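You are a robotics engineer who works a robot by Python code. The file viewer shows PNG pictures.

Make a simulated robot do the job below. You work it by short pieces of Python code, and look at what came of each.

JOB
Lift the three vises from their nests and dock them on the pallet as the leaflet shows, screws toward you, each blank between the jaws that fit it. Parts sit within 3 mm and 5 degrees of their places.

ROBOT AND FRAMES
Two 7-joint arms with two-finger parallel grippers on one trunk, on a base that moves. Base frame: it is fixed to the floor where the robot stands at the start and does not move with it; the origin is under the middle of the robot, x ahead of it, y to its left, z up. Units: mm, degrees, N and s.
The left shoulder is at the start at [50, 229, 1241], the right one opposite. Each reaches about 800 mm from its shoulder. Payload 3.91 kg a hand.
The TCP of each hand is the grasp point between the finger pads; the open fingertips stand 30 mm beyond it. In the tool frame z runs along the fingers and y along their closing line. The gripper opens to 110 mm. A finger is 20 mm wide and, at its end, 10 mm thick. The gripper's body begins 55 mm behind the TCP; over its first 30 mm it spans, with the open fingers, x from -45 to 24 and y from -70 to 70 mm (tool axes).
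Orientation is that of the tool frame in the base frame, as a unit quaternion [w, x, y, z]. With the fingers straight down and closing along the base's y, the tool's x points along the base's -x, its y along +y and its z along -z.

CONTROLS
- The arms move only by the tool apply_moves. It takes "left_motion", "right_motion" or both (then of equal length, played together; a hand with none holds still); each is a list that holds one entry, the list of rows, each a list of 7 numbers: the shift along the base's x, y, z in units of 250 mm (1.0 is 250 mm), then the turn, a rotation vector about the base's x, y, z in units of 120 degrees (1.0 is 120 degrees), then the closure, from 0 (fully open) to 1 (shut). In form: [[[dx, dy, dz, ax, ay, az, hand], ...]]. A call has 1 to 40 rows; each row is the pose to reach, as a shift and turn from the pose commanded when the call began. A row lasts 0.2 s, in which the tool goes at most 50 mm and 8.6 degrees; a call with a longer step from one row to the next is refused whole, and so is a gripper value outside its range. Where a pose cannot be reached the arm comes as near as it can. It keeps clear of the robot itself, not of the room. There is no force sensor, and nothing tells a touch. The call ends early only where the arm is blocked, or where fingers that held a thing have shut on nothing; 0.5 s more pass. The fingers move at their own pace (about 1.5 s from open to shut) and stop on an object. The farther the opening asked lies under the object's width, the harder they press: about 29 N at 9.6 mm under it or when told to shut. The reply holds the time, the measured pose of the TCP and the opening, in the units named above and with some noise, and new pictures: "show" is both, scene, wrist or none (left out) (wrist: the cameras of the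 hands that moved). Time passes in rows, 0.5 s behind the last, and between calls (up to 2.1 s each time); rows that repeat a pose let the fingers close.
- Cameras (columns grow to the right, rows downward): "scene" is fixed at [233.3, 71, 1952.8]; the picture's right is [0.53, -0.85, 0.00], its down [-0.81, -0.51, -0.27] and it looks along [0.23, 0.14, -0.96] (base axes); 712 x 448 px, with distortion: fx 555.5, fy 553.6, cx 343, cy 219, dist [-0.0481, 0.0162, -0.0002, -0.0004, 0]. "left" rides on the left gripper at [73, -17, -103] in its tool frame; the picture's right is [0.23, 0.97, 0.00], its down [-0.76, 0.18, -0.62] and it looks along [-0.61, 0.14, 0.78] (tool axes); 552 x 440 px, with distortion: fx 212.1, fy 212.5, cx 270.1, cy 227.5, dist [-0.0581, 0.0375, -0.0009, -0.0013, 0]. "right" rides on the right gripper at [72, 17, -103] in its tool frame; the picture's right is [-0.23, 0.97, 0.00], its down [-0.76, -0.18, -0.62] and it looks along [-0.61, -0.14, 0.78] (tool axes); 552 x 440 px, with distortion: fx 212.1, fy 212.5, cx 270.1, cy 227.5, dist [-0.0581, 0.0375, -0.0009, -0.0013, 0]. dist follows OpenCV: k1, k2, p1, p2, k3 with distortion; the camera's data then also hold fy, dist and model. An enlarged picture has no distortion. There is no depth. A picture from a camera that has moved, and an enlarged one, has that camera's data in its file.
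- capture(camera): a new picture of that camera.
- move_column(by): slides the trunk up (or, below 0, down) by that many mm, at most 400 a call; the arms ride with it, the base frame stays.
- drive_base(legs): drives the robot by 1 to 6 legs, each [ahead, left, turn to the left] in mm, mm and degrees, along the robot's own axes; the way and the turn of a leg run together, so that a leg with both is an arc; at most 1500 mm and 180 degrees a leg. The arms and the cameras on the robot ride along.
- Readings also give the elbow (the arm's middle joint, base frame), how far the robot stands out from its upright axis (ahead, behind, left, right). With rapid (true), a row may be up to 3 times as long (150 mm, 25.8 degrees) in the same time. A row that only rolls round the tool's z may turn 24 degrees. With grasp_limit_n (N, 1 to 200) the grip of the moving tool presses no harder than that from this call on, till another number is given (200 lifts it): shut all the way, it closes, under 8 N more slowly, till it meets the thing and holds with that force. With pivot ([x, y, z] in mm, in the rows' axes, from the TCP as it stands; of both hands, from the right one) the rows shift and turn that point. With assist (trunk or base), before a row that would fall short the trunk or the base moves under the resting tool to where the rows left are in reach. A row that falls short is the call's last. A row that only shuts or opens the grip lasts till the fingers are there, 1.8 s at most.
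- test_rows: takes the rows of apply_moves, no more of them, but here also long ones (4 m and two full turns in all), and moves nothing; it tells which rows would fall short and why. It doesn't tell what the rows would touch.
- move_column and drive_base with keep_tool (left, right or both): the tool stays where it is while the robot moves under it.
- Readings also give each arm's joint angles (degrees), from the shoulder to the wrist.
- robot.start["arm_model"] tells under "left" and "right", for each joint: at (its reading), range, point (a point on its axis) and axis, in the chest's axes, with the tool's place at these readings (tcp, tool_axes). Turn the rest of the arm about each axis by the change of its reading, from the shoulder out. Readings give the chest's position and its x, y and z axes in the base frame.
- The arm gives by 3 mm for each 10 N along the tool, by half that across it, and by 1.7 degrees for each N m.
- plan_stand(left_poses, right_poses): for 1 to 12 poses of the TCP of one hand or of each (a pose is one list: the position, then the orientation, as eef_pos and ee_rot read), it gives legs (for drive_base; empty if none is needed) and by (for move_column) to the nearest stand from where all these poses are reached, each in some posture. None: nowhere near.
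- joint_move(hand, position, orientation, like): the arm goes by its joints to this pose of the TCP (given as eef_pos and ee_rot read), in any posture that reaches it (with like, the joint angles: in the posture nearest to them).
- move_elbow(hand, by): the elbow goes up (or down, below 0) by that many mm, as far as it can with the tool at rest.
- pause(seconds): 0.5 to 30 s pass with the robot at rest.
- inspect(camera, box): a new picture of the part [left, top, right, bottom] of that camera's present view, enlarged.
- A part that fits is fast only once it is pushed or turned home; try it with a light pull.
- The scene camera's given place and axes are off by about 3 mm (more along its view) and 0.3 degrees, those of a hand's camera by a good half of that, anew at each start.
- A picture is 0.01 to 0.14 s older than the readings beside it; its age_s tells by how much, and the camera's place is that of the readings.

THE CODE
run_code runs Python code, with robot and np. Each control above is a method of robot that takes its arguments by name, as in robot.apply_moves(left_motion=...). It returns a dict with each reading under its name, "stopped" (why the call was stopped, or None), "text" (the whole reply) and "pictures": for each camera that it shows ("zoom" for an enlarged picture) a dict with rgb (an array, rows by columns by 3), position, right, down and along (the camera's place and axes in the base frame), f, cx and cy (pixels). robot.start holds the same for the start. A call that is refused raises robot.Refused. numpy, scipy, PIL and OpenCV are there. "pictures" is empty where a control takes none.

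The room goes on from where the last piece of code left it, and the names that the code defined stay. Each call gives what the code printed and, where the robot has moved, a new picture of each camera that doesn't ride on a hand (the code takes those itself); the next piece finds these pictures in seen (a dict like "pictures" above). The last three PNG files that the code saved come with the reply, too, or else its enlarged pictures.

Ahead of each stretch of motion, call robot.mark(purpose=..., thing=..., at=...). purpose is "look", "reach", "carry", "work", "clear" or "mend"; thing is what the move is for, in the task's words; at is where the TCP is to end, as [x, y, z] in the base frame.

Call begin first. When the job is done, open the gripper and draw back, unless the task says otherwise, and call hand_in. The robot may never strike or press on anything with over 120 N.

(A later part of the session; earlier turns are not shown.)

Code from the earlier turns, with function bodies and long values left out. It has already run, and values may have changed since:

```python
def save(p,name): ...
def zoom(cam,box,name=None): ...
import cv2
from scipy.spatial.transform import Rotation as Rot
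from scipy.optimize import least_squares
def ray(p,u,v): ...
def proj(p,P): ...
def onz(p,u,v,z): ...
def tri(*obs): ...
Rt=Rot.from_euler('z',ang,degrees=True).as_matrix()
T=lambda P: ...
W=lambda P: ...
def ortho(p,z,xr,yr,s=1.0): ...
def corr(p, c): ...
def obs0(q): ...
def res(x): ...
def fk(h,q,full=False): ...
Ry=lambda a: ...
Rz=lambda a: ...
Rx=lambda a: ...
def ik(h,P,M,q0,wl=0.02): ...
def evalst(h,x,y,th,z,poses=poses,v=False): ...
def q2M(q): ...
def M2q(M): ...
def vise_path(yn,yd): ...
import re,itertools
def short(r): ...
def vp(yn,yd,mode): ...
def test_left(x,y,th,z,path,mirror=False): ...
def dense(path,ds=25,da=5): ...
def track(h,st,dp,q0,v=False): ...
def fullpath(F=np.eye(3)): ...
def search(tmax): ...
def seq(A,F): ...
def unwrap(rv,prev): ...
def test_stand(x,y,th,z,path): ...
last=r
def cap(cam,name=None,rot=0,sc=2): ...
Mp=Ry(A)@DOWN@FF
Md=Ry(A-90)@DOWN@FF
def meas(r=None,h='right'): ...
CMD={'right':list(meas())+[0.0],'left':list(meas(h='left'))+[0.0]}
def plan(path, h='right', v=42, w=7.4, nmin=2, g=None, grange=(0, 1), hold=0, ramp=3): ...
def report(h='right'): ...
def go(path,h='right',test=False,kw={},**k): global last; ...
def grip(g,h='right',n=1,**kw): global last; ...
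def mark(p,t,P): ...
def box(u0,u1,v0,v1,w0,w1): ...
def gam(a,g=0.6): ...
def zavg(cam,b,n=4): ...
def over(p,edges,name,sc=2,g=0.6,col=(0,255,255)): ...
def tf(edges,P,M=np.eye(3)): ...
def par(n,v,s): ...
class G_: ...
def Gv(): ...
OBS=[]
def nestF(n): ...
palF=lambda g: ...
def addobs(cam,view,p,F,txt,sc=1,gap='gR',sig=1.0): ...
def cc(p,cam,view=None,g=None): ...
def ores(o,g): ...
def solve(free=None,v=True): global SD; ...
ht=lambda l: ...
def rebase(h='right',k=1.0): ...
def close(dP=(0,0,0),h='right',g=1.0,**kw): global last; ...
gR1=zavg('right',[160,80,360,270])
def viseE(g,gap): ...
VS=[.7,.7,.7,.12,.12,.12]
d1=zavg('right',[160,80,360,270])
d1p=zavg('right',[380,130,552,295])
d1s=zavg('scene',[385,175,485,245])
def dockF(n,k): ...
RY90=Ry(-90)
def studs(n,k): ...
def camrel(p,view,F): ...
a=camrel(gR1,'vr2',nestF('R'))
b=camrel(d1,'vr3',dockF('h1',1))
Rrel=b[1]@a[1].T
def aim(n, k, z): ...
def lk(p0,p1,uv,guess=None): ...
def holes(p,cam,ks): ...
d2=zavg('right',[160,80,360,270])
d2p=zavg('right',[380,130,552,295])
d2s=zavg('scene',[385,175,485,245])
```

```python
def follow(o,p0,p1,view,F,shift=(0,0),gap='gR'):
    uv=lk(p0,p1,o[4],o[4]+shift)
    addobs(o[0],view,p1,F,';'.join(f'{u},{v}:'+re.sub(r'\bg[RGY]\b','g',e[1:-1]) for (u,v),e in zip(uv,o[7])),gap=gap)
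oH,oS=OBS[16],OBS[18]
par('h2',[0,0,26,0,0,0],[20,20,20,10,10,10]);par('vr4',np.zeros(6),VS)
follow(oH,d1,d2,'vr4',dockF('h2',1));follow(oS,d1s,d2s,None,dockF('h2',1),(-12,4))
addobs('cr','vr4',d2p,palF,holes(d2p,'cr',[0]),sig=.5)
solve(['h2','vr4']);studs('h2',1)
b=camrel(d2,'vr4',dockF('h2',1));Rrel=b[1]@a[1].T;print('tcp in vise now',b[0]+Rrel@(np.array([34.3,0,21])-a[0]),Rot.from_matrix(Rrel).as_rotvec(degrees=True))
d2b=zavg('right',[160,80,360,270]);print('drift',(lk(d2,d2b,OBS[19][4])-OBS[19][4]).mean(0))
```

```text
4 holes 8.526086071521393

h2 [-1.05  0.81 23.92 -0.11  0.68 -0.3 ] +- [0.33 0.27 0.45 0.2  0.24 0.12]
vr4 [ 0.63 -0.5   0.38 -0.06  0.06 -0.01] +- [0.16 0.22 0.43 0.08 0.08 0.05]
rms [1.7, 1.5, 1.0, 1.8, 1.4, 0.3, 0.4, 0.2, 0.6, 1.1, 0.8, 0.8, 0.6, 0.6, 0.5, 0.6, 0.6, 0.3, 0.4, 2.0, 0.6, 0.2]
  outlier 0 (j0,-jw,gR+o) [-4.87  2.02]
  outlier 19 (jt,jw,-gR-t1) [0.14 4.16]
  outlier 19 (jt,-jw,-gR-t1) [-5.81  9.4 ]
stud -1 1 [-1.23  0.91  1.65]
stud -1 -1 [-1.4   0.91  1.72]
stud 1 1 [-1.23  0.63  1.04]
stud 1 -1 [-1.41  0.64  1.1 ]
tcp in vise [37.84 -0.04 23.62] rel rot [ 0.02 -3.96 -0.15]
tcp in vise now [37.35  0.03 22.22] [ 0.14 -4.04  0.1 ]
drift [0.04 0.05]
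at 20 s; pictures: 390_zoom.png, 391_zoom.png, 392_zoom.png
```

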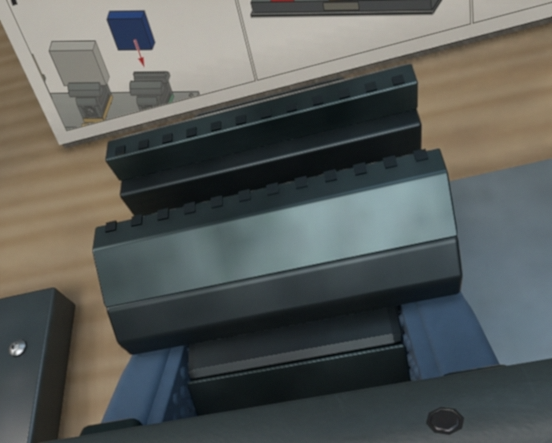

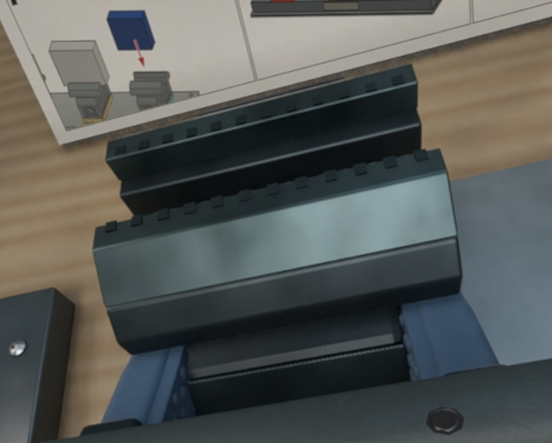

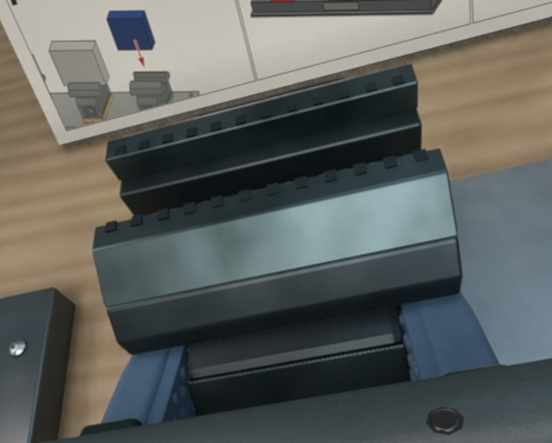

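```python
Pa,Ma=aim('h2',1,23.5)
go([(Pa,Ma),(Pa-[0,0,10],Ma)],v=4,w=1,ramp=2)
d3=zavg('right',[160,80,360,270]);over(d3,[],'a.png')
d3p=zavg('right',[380,130,552,295])
d3s=zavg('scene',[385,175,485,245]);over(d3s,[],'c.png')
par('h3',[0,0,14,0,0,0],[20,20,20,10,10,10]);par('vr5',np.zeros(6),VS)
follow(oH,d1,d3,'vr5',dockF('h3',1));follow(oS,d1s,d3s,None,dockF('h3',1),(-14,10))
addobs('cr','vr5',d3p,palF,holes(d3p,'cr',[0]),sig=.5)
solve(['h3','vr5']);studs('h3',1)
```

```text
t 20.9 stop None P [ 532.78 -135.96  934.4 ] err [-0.58 -1.95 -0.9 ] [ 0.06  0.09 -0.28] w 49.7 q [ 122.  132. -133.  125. -141.   23.   25.] elbow [  60. -171. 1032.]
4 holes 8.492656535067729

h3 [-0.44  0.48 12.42 -0.07  1.16  0.17] +- [0.32 0.26 0.43 0.19 0.24 0.12]
vr5 [-0.02 -0.89  0.21  0.01  0.08  0.01] +- [0.17 0.22 0.41 0.08 0.08 0.05]
rms [1.7, 1.5, 1.0, 1.8, 1.4, 0.3, 0.4, 0.2, 0.6, 1.1, 0.8, 0.8, 0.6, 0.6, 0.5, 0.6, 0.6, 0.3, 0.4, 2.0, 0.6, 0.2, 9.5, 0.5, 0.2]
  outlier 0 (j0,-jw,gR+o) [-4.87  2.02]
  outlier 19 (jt,jw,-gR-t1) [0.14 4.16]
  outlier 19 (jt,-jw,-gR-t1) [-5.81  9.4 ]
  outlier 22 (jt,-jw,-gR-t1) [59.91  2.84]
stud -1 1 [-0.94  0.38 -9.6 ]
stud -1 -1 [-0.84  0.38 -9.56]
stud 1 1 [ -0.95   0.53 -10.65]
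stud 1 -1 [ -0.85   0.53 -10.61]
tcp in vise [40.28 -1.29 21.88] rel rot [-0.15 -5.76 -0.05]
at 21 s; pictures: scene, a.png, c.png
```

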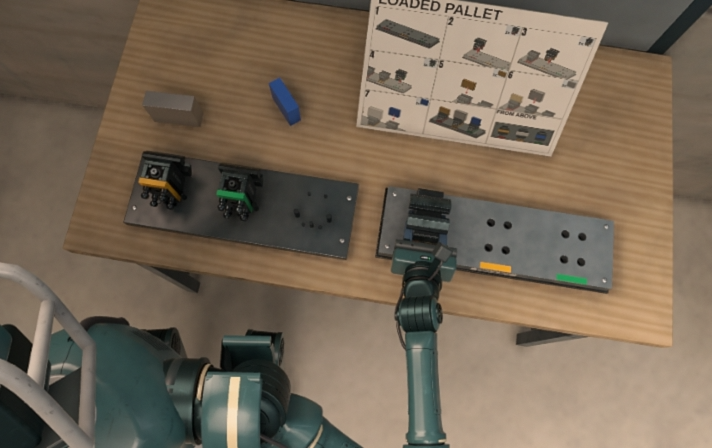

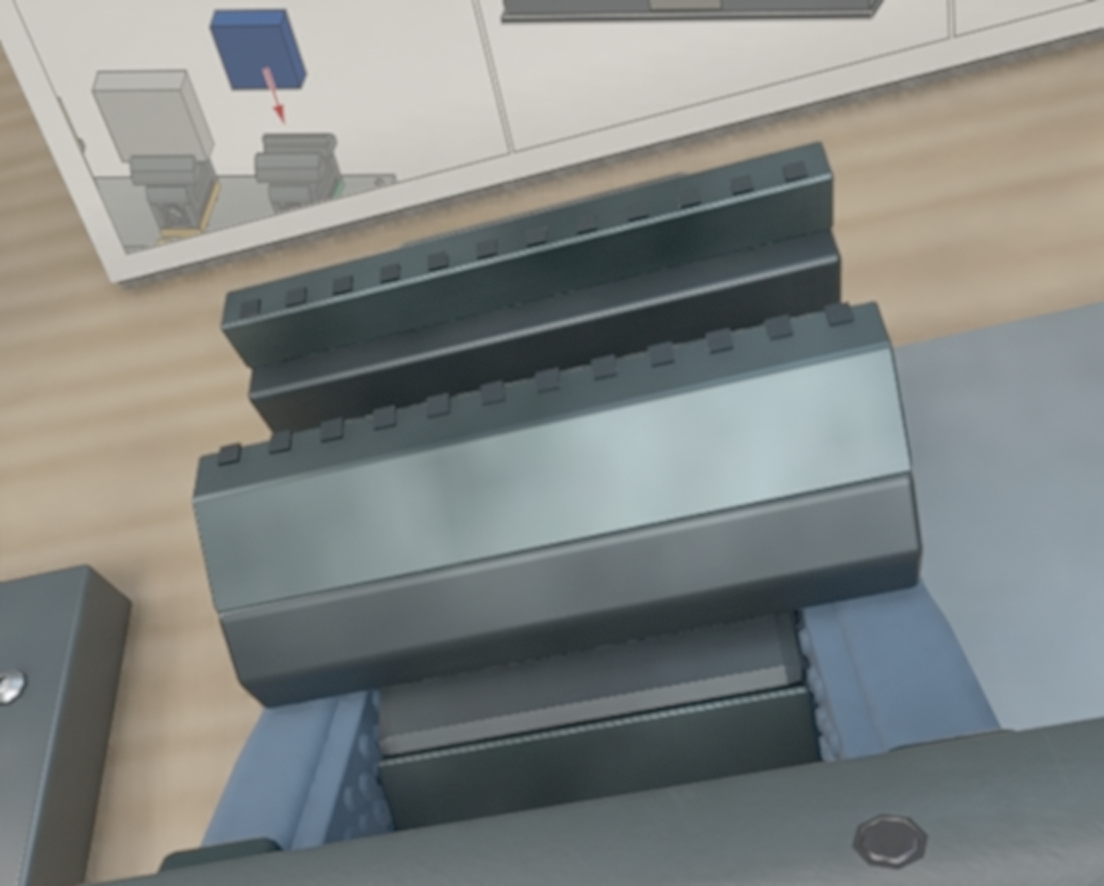

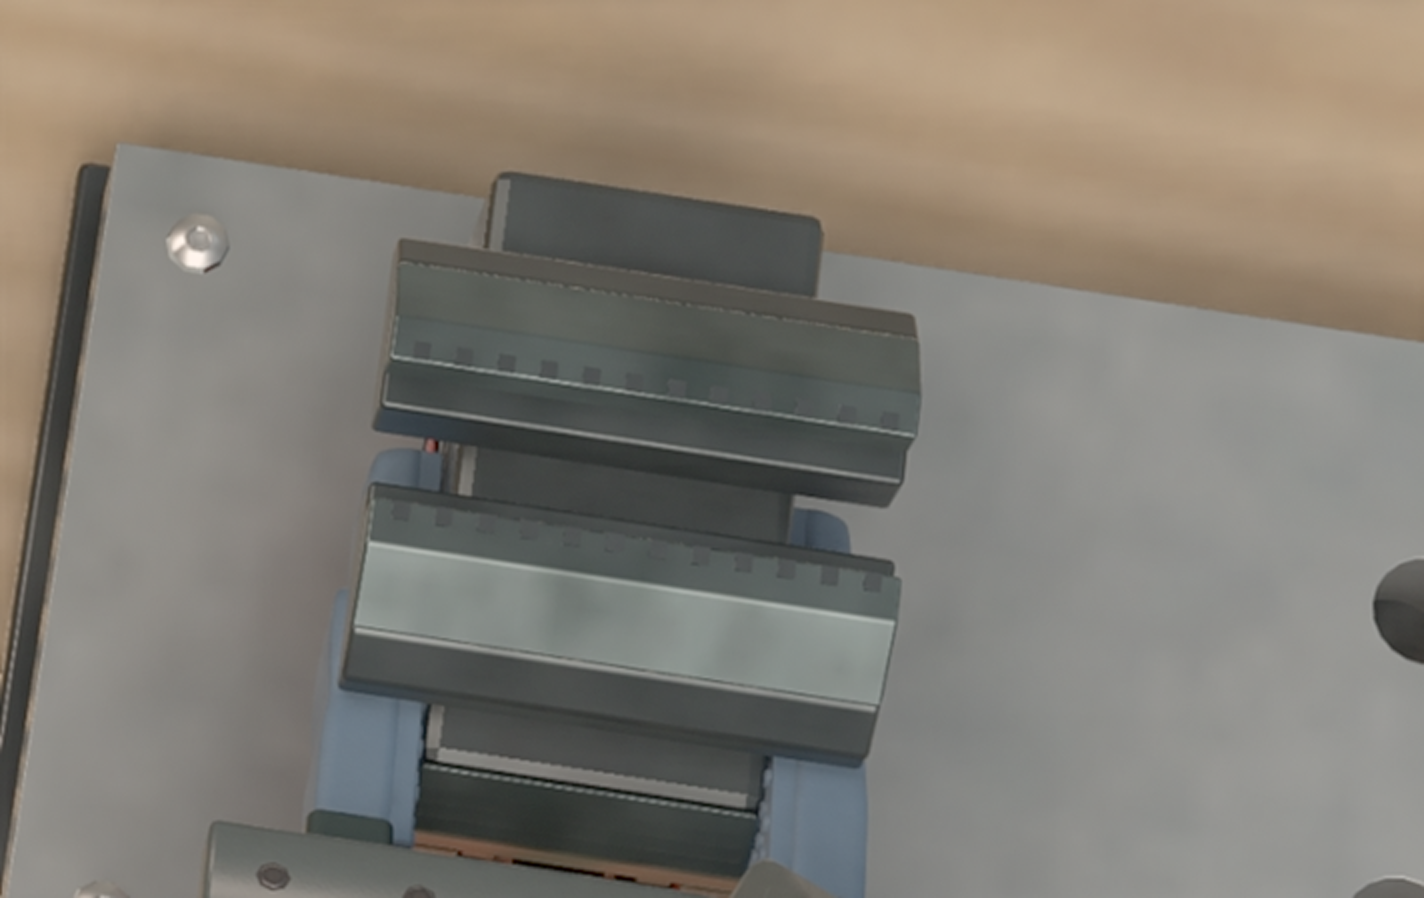

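```python
NB=19
def track_pose(k,ref,shift,hk,box=[380,130,552,295],sbox=[385,175,485,245],gap='gR',z=0,show=True):
    global OBS,cur
    OBS=OBS[:NB];oH,pH,oS,pS=ref
    d=zavg('right',[160,80,360,270]);dp=zavg('right',box);ds=zavg('scene',sbox);cur=(d,dp,ds)
    par('hh',[0,0,z,0,0,0],[20,20,20,10,10,10]);par('vv',np.zeros(6),VS)
    follow(oH,pH,d,'vv',dockF('hh',k),gap=gap);follow(oS,pS,ds,None,dockF('hh',k),shift,gap=gap)
    t=holes(dp,'cr',hk)
    if t: addobs('cr','vv',dp,palF,t,sig=.5)
    solve(['hh','vv']);studs('hh',k)
    if show: over(d,[],'a.png',sc=1);over(ds,[],'c.png',sc=1)
Pa,Ma=aim('h3',1,-7)
mark('work','red vise',Pa)
go([(Pa,Ma)],v=5,w=1,ramp=2,hold=1)
track_pose(1,(oH,d1,oS,d1s),(-17,20),[0])
```

```text
t 22.2 stop None P [ 530.38 -135.48  921.5 ] err [-2.6  -1.01  6.06] [ 0.07 -1.29 -0.14] w 49.7 q [ 125.  135. -137.  124. -144.   19.   24.] elbow [  57. -159. 1018.]
3 holes 8.529723718639767

hh [-0.9   0.18  0.68  0.08 -0.12  0.05] +- [0.32 0.26 0.44 0.19 0.23 0.12]
vv [-0.03 -0.99  0.83 -0.01  0.02 -0.  ] +- [0.17 0.25 0.42 0.09 0.09 0.06]
rms [1.7, 1.5, 1.0, 1.8, 1.4, 0.3, 0.4, 0.2, 0.6, 1.1, 0.8, 0.8, 0.6, 0.6, 0.5, 0.6, 0.6, 0.3, 0.4, 0.6, 0.6, 0.2]
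  outlier 0 (j0,-jw,gR+o) [-4.87  2.02]
stud -1 1 [ -0.87   0.19 -21.9 ]
stud -1 -1 [ -0.84   0.19 -21.95]
stud 1 1 [ -0.87   0.23 -21.79]
stud 1 -1 [ -0.84   0.23 -21.84]
tcp in vise [39.61 -0.46 22.92] rel rot [-0.06 -7.02  0.02]
at 22 s; pictures: scene, a.png, c.png
```

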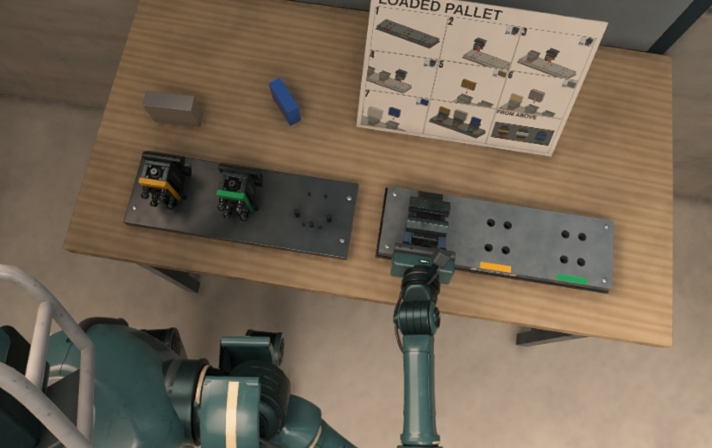

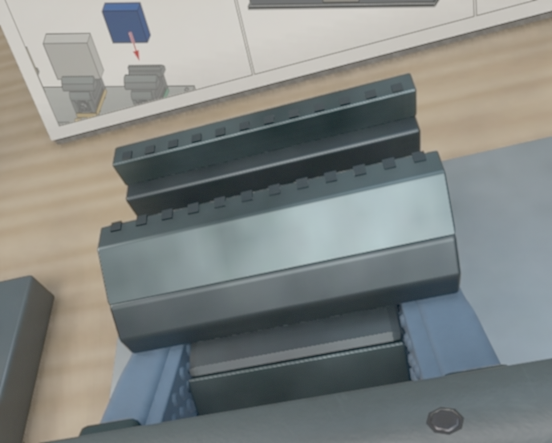

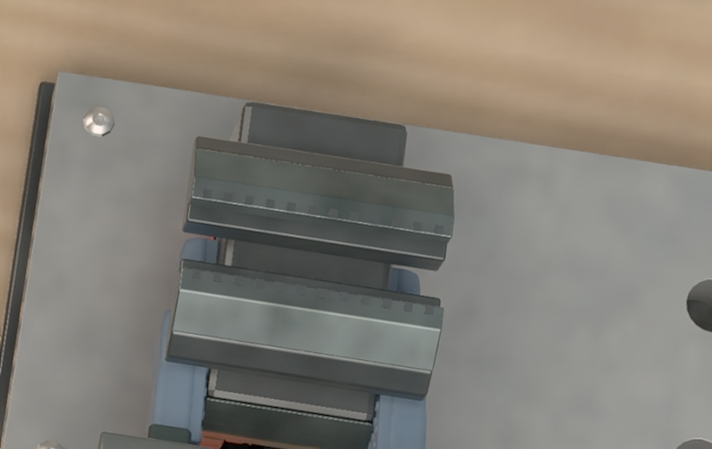

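```python
seatR=cur
go([(CMD['right'][0]+[0,0,12],CMD['right'][1])],v=5,w=1,ramp=2)
track_pose(1,(oH,d1,oS,d1s),(-17,20),[0])
```

```text
t 23.3 stop None P [ 532.66 -136.23  921.7 ] err [-0.31 -1.76 -5.74] [ 0.13  0.29 -0.18] w 49.7 q [ 124.  134. -136.  124. -142.   21.   24.] elbow [  57. -164. 1018.]
3 holes 8.587312039179674

hh [-1.05  0.33  1.67 -0.03  1.22 -0.04] +- [0.32 0.27 0.47 0.2  0.23 0.12]
vv [-0.42  0.22  1.06  0.02 -0.09 -0.04] +- [0.17 0.24 0.46 0.09 0.09 0.06]
rms [1.7, 1.5, 1.0, 1.8, 1.4, 0.3, 0.4, 0.2, 0.6, 1.1, 0.8, 0.8, 0.6, 0.6, 0.5, 0.6, 0.6, 0.3, 0.4, 0.6, 0.5, 0.3]
  outlier 0 (j0,-jw,gR+o) [-4.87  2.02]
stud -1 1 [ -1.52   0.33 -20.32]
stud -1 -1 [ -1.54   0.33 -20.3 ]
stud 1 1 [ -1.53   0.3  -21.43]
stud 1 -1 [ -1.55   0.3  -21.41]
tcp in vise [38.33 -1.47 21.38] rel rot [-0.03 -6.79 -0.16]
at 23 s; pictures: scene, a.png, c.png
```

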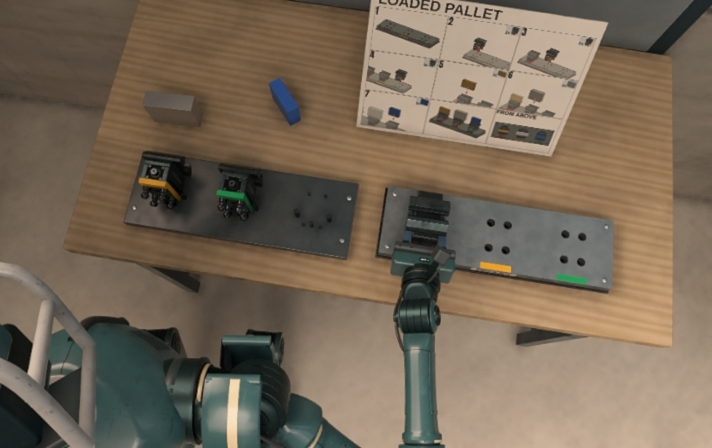

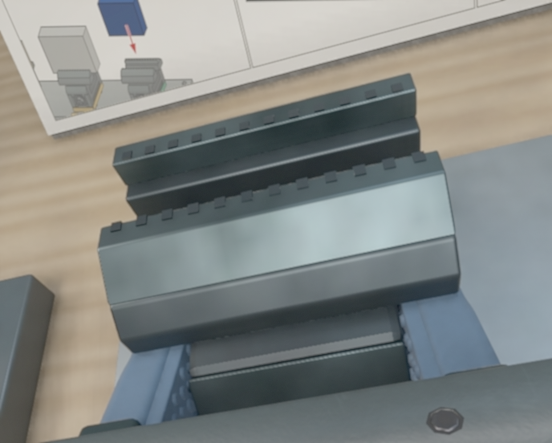

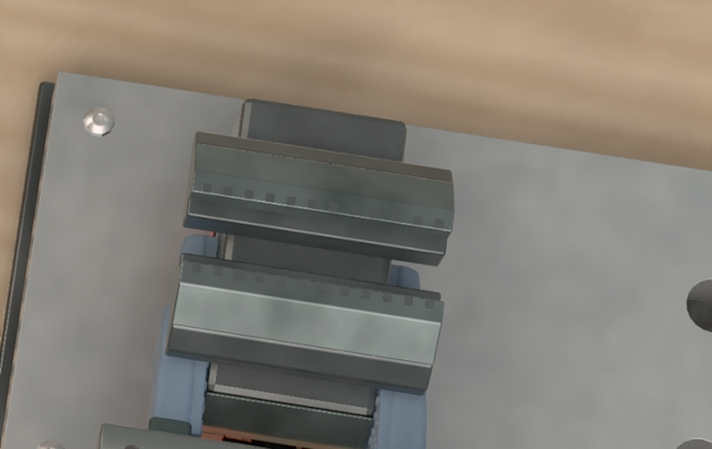

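```python
go([(CMD['right'][0]+[0.5,0,-17],Ry(0.8)@CMD['right'][1])],v=6,w=1,ramp=2,hold=1)
track_pose(1,(oH,d1,oS,d1s),(-17,20),[0])
uv=OBS[20][4];print('scene shift vs first seat',(uv-lk(cur[2],seatR[2],uv)).mean(0))
```

```text
t 24.3 stop None P [ 530.8  -136.53  920.5 ] err [-2.68 -2.06 10.06] [-0.02 -2.07 -0.2 ] w 49.7 q [ 125.  135. -138.  124. -144.   20.   24.] elbow [  56. -157. 1013.]
3 holes 8.429413305853894

hh [-0.6   0.42 -0.12 -0.11 -0.16 -0.18] +- [0.33 0.27 0.43 0.2  0.25 0.12]
vv [ 1.12 -1.49 -0.16  0.03  0.03 -0.15] +- [0.18 0.25 0.41 0.09 0.08 0.07]
rms [1.7, 1.5, 1.0, 1.8, 1.4, 0.3, 0.4, 0.2, 0.6, 1.1, 0.8, 0.8, 0.6, 0.6, 0.5, 0.6, 0.6, 0.3, 0.4, 8.3, 0.6, 0.1]
  outlier 0 (j0,-jw,gR+o) [-4.87  2.02]
  outlier 19 (jt,jw,-gR-t1) [-40.99  32.39]
stud -1 1 [ -0.48   0.46 -22.78]
stud -1 -1 [ -0.59   0.46 -22.71]
stud 1 1 [ -0.48   0.3  -22.63]
stud 1 -1 [ -0.59   0.3  -22.57]
tcp in vise [39.42 -1.97 22.76] rel rot [ 0.09 -6.97 -0.09]
scene shift vs first seat [-1.9  -0.24]
at 24 s; pictures: scene, a.png, c.png
```

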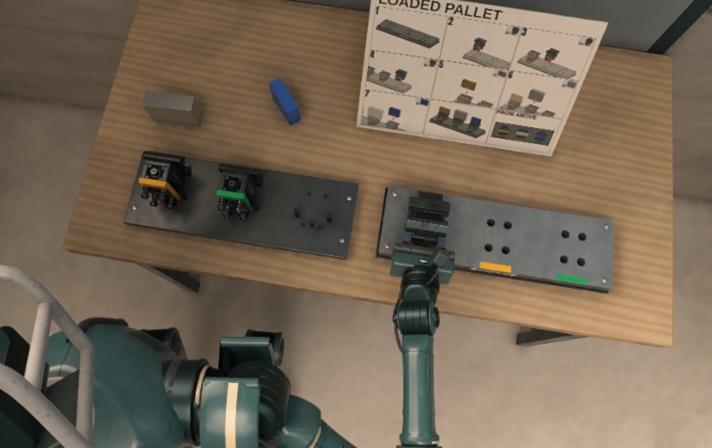

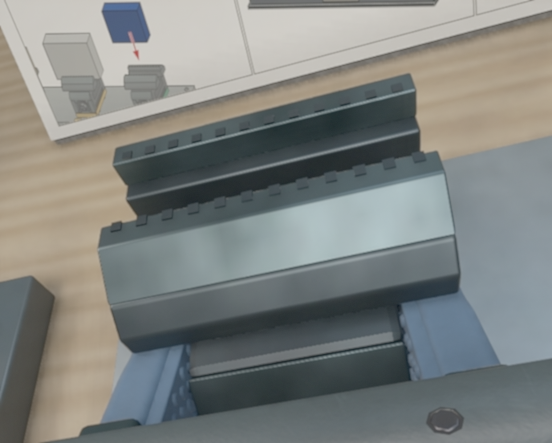

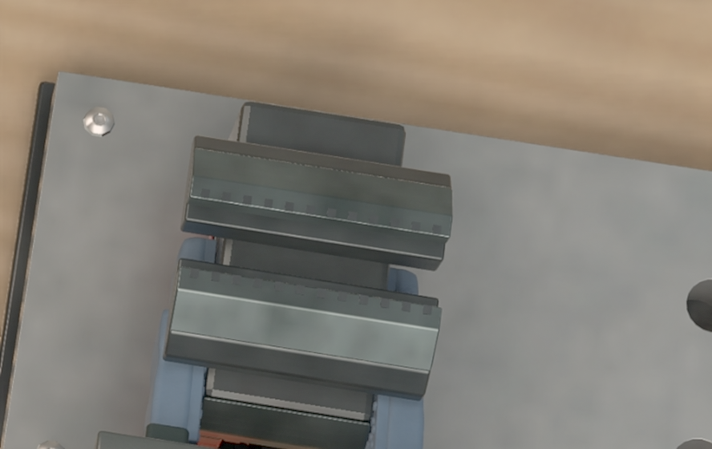

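```python
def release(dP,w,h='right',dM=np.eye(3)):
    global last
    d=(W(dP)/250).tolist()+(W(Rot.from_matrix(dM).as_rotvec(degrees=True))/120).tolist();g=1-w/110
    last=robot.apply_moves(**{h+'_motion':[[d+[CMD[h][2]],d+[g]]]});CMD[h][0]=CMD[h][0]+dP;CMD[h][1]=dM@CMD[h][1];CMD[h][2]=g;report(h)
OBS=OBS[:NB];g=Gv()
mark('clear','red vise',[510,-135,990])
release(np.array([-1.,0,8.5]),92,dM=Ry(-1))
print(cap('right','a.png',sc=1)['age_s'])
PgY=np.array([g.nY[0]+33,g.nY[1]-0.5,g.zn+25])
go([([515,-134,965],Ry(6)@Md),([525,-60,1035],Ry(22)@Md),([545,200,1045],Ry(65)@Md),(PgY+[0,-12,80],Mp),(PgY+[0,0,45],Mp),(PgY,Mp)],test=True)
```

```text
t 25.4 stop None P [ 531.51 -134.33  920.8 ] err [-0.96  0.13  1.86] [-0.03 -0.49 -0.02] w 92.0 q [ 125.  135. -137.  124. -144.   20.   24.] elbow [  56. -160. 1012.]
0.023
19 every row is in reach
at 25 s; pictures: scene, a.png
```

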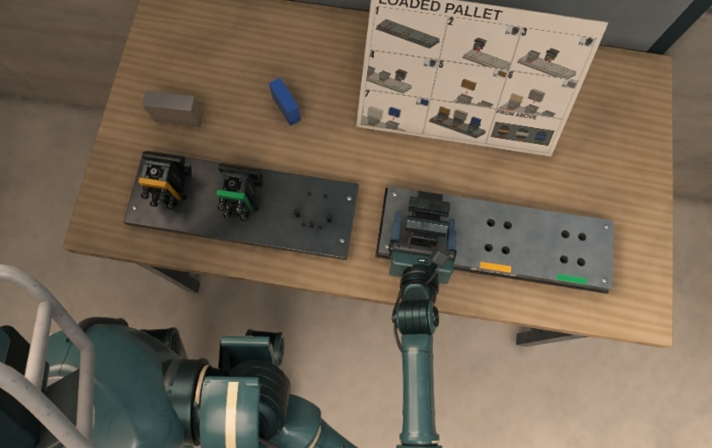

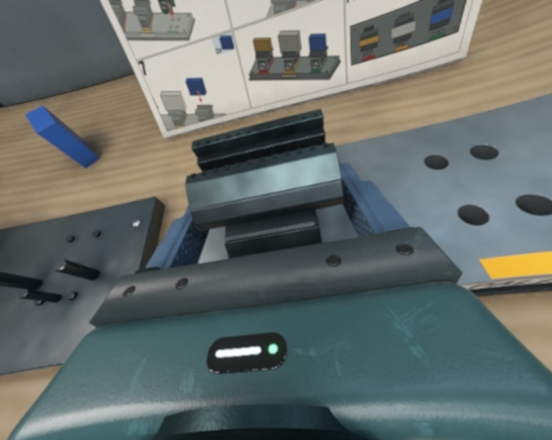

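```python
def bpts(x0,x1,y0,y1,z0,z1,s=8):
    ax=[np.linspace(a,b,max(2,int((b-a)/s)+1)) for a,b in((x0,x1),(y0,y1),(z0,z1))]
    X=np.stack(np.meshgrid(*ax,indexing='ij'),-1);m=np.ones(X.shape[:3],bool);m[1:-1,1:-1,1:-1]=False;return X[m]
def handpts(w): return np.vstack([bpts(-10,10,w/2,w/2+16,-55,30),bpts(-10,10,-w/2-16,-w/2,-55,30),bpts(-24,24,-72,72,-125,-55),bpts(-45,-24,-20,20,-95,-55),bpts(52,95,-5,40,-135,-90),bpts(-45,45,-45,45,-235,-125)])
OB={'table':(391,1051,-658,580,800,857),'pallet':(480,625,-512,-58,850,882),'nest':(465,625,5,466,850,875),'pins':(515,545,45,425,850,905),'blue':(735,825,140,235,850,915),'grey':(695,735,365,480,850,930)}
for i in range(6): OB['leaf%d'%i]=(755+i*26,915,-392,32,850,856+(i+1)*43)
def setv(n,y,docked):
    for k in('a','b'): OB.pop(n+k,None)
    if docked is None: return
    if docked: OB[n+'a']=(497,599,y-26,y+26,881,936);OB[n+'b']=(513,595,y-38.5,y+38.5,937,957)
    else: OB[n+'a']=(501,579,y-26,y+26,875,978);OB[n+'b']=(580,600,y-38.5,y+38.5,875,962)
setv('R',-135,True);setv('G',235.5,False);setv('Y',385.5,False)
def clear(path,h='right',held=None,w_=None,**k):
    rows,g1=plan(path,h,**k);R=np.array([[0]*6+[CMD[h][2]]]+rows);R=np.array([np.interp(np.arange(0,len(R)-.9,.25),np.arange(len(R)),R[:,i]) for i in range(7)]).T
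    out={}
    for i,r in enumerate(R):
        P=CMD[h][0]+T(r[:3]*250);M=Rot.from_rotvec(T(r[3:6]*120),degrees=True).as_matrix()@CMD[h][1]
        X=handpts(w_ or 110*(1-r[6]))
        if held is not None: X=np.vstack([X,held])
        X=X@M.T+P
        for n,b in OB.items():
            b=np.array(b).reshape(3,2);d=np.linalg.norm(np.maximum(0,np.maximum(b[:,0]-X,X-b[:,1])),axis=1).min()
            if d<out.get(n,(1e9,))[0]: out[n]=(round(float(d),1),i/4)
    print(len(rows),'rows',{k:v for k,v in out.items() if v[0]<45})
path=[([506,-134,992],Ry(8)@Md),([520,-60,1035],Ry(24)@Md),([545,200,1048],Ry(66)@Md),(PgY+[0,-35,92],Ry(-3)@Mp),(PgY+[0,0,62],Mp),(PgY,Mp)]
clear(path,v=32,w=6)
```

```text
24 rows {'table': (40.8, 0.0), 'pallet': (16.4, 0.0), 'nest': (39.1, 24.0), 'pins': (11.3, 24.0), 'Ra': (15.9, 0.0), 'Rb': (6.0, 3.25), 'Ga': (31.3, 18.75), 'Gb': (44.4, 24.0), 'Ya': (14.3, 20.5), 'Yb': (8.4, 23.75)}
at 25 s; pictures: none, as the robot has not moved
```

```python
CMD['right'][0]=CMD['right'][0]+[-0.5,-0.6,0.3]
mark('reach','yellow vise',PgY)
go(path,v=32,w=6,ramp=4)
y1=zavg('right',[160,80,360,270]);g=Gv();over(cc(y1,'cr'),tf(viseE(g,g.gY),*nestF('Y')(g)),'a.png')
over(zavg('scene',[110,130,230,220]),[],'b.png',sc=1)
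sRd=zavg('scene',[375,175,495,270]);par('zero',np.zeros(6),.001);g=Gv();over(cc(sRd,'cs'),tf(viseE(g,g.gR),*dockF('zero',1)(g)),'c.png')
```

```text
t 30.8 stop None P [557.62 385.27 944.7 ] err [ 0.62  0.05 -0.54] [-0.01 -0.24  0.1 ] w 92.0 q [ 88.   5. -93.  60. -66.  99.  64.] elbow [ 494.  127. 1131.]
at 31 s; pictures: scene, a.png, b.png, c.png
```

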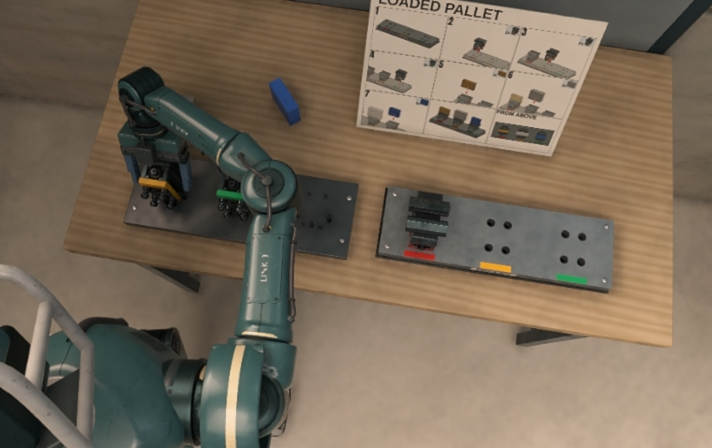

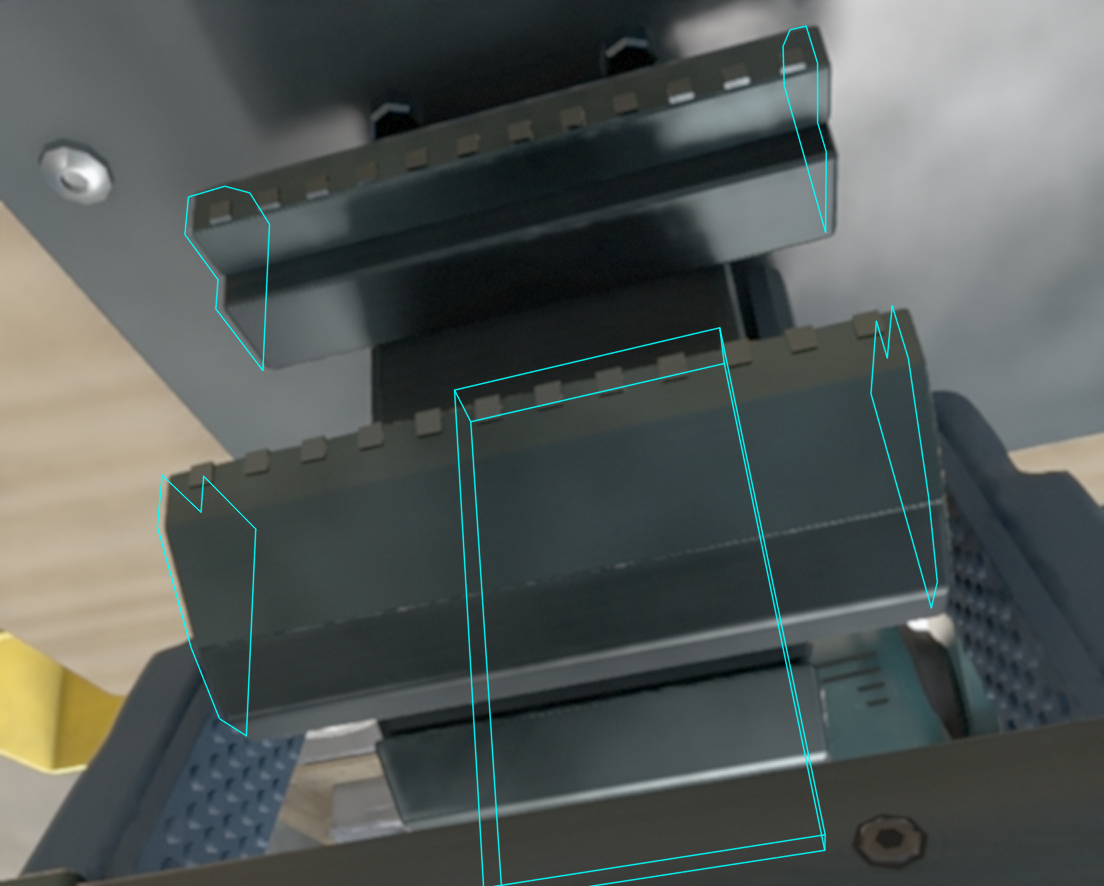

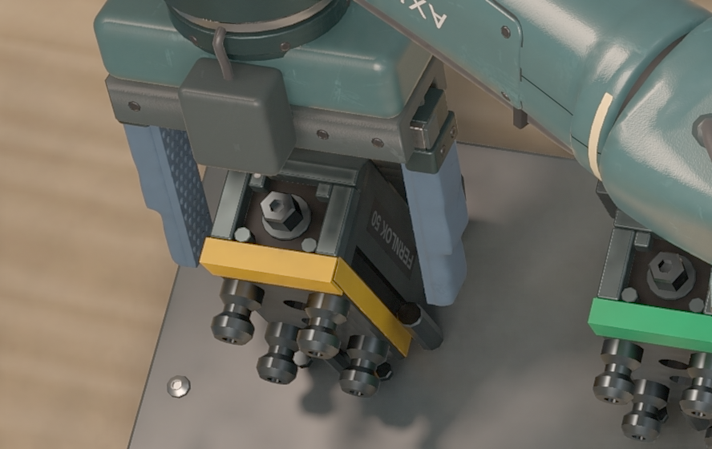

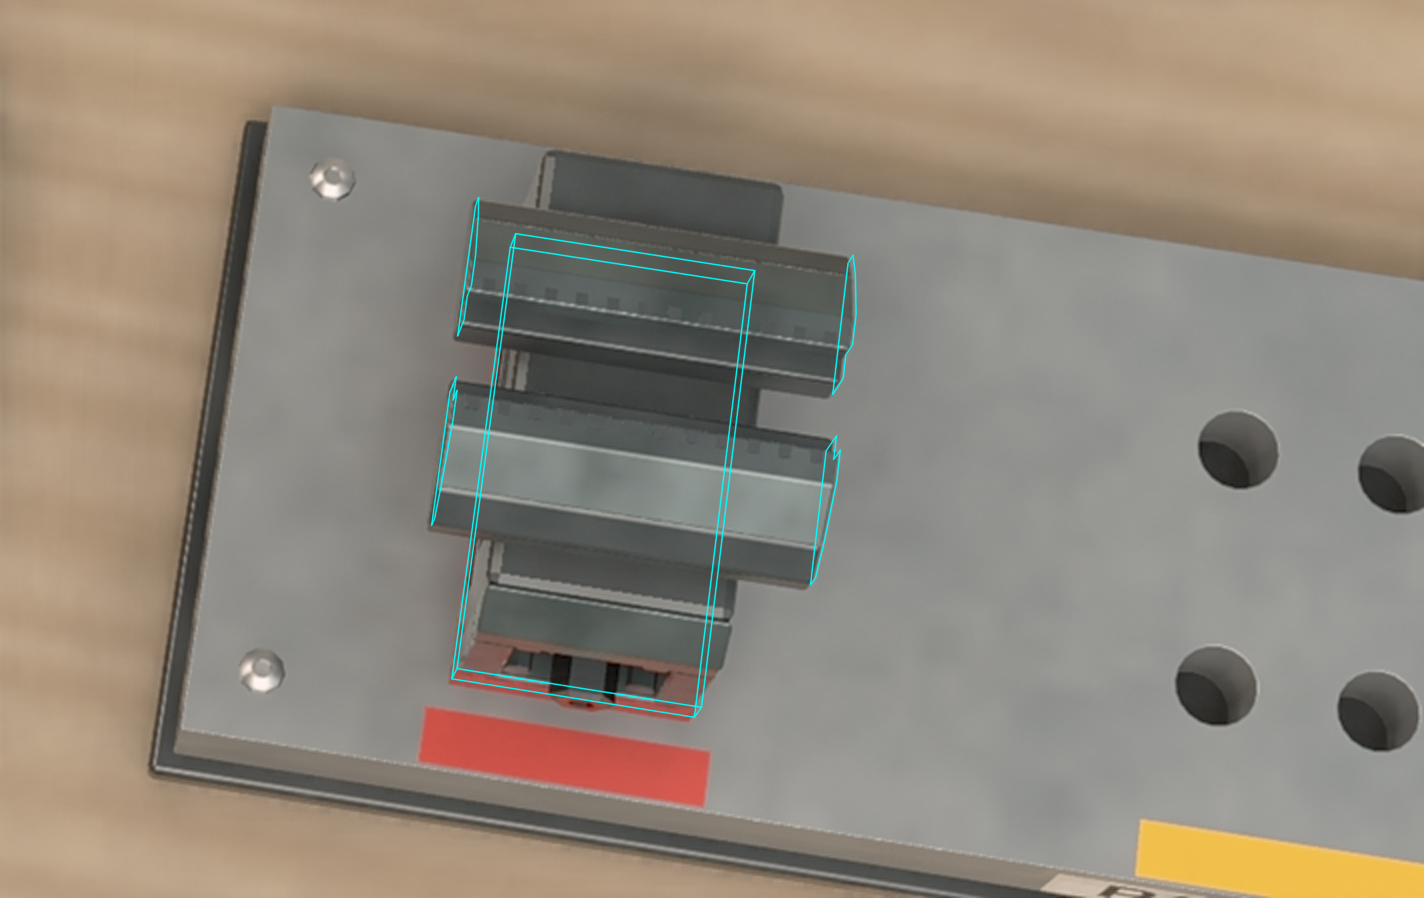

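```python
close(np.array([-0.2,-1,0]))
y2=zavg('right',[160,80,360,270]);over(y2,[],'a.png')
def heldv(n):
    g=Gv();P,M=meas();X=np.vstack([bpts(0,56,-26,26,-45,57),bpts(-23,0,-25,25,-34,35),bpts(56,75,-38,38,-41,41)])+nestF(n)(g)[0];return (X-P)@M
HV=heldv('Y');setv('Y',0,None)
P0c,M0c=CMD['right'][:2];g=Gv()
Pd=np.array([g.px+g.so-26.0+0.8,g.py+0.3,g.zp+37+1]);Mh=Ry(-4.5)@Md
path=[(P0c+[0,0,55],M0c),([555,320,1068],Ry(-2)@Mp),([548,120,1080],Ry(-18)@Mp),([538,-130,1062],Ry(-66)@Mp),(Pd+[0,22,105],Ry(-1)@Md),(Pd+[0,0,62],Mh),(Pd+[0,0,27.5],Mh)]
clear(path,held=HV,w_=50,v=32,w=6,ramp=4);go(path+[(Pd-[0,0,8],Ry(-2)@Mh)],v=32,w=6,ramp=4,test=True)
```

```text
t 32.2 stop None P [558.78 384.67 945.3 ] err [1.98 0.45 0.06] [ 0.08 -0.25 -0.04] w 50.0 q [ 88.   6. -93.  61. -66.  99.  64.] elbow [ 493.  126. 1134.]
30 rows {'table': (18.1, 0.0), 'pallet': (6.4, 30.0), 'nest': (0.1, 0.0), 'pins': (0.0, 0.0), 'Rb': (24.6, 23.75), 'Ga': (22.2, 7.5), 'Gb': (39.1, 6.75)}
31 every row is in reach
at 32 s; pictures: scene, a.png
```

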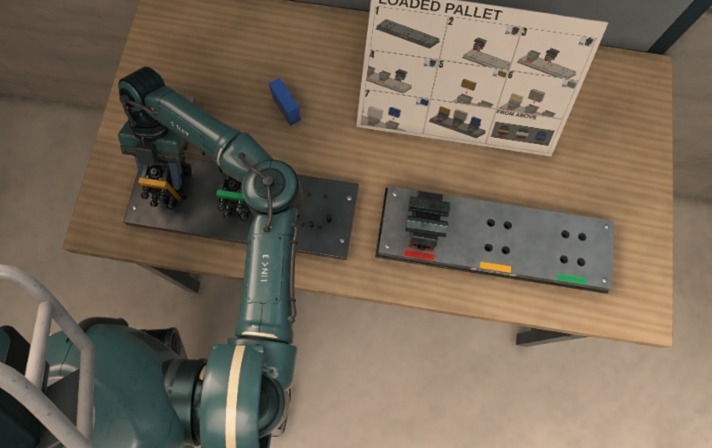

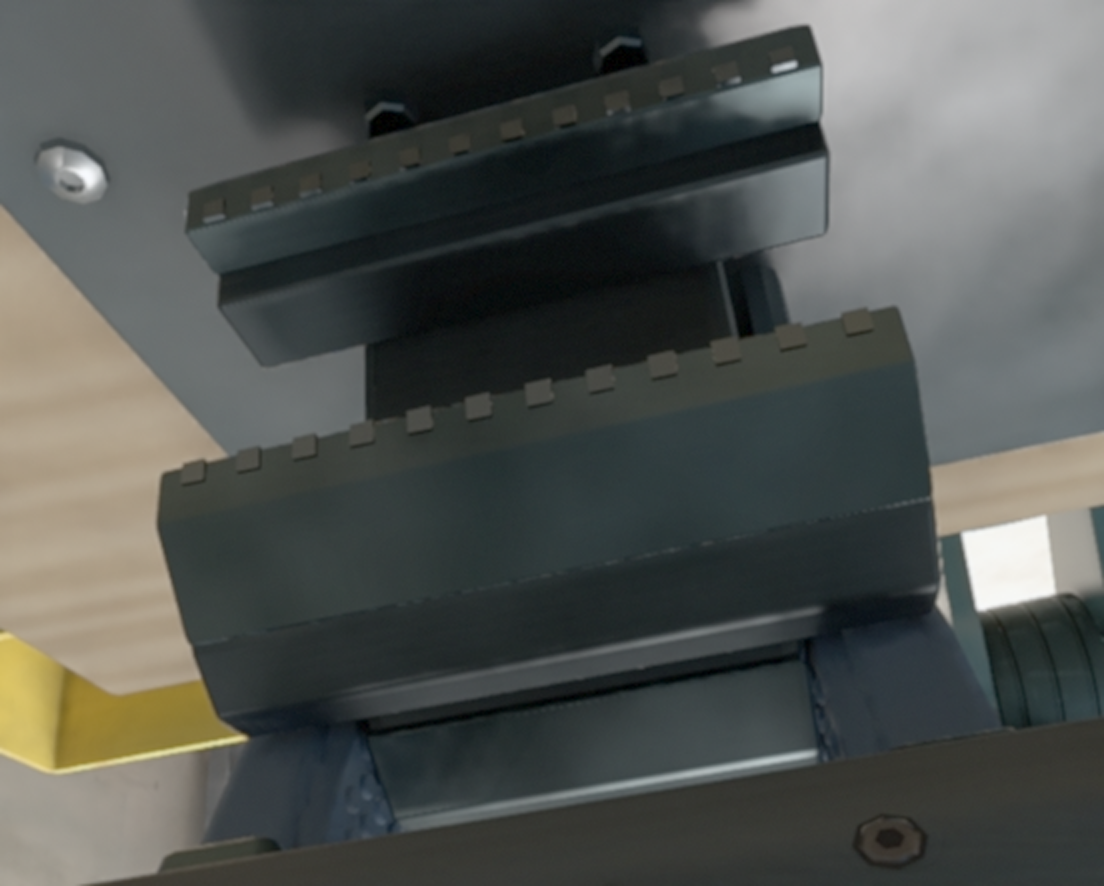

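```python
path[-1]=(Pd+[0,0,30],Mh)
mark('carry','yellow vise',Pd)
go(path,v=32,w=6,ramp=4)
e1=zavg('right',[160,80,360,270]);over(e1,[],'a.png')
e1p=zavg('right',[380,130,552,295]);e1l=zavg('right',[0,130,190,330]);over(e1l,[],'b.png')
SB=[460,185,560,255]
e1s=zavg('scene',SB);over(e1s,[],'c.png')
```

```text
t 38.7 stop None P [ 528.   -285.11  945.7 ] err [-0.89 -0.18 -3.56] [ 0.15  1.13 -0.12] w 49.9 q [ 126.  130. -121.   98.  -79.   31.  -37.] elbow [  77. -175. 1030.]
at 39 s; pictures: scene, a.png, b.png, c.png
```

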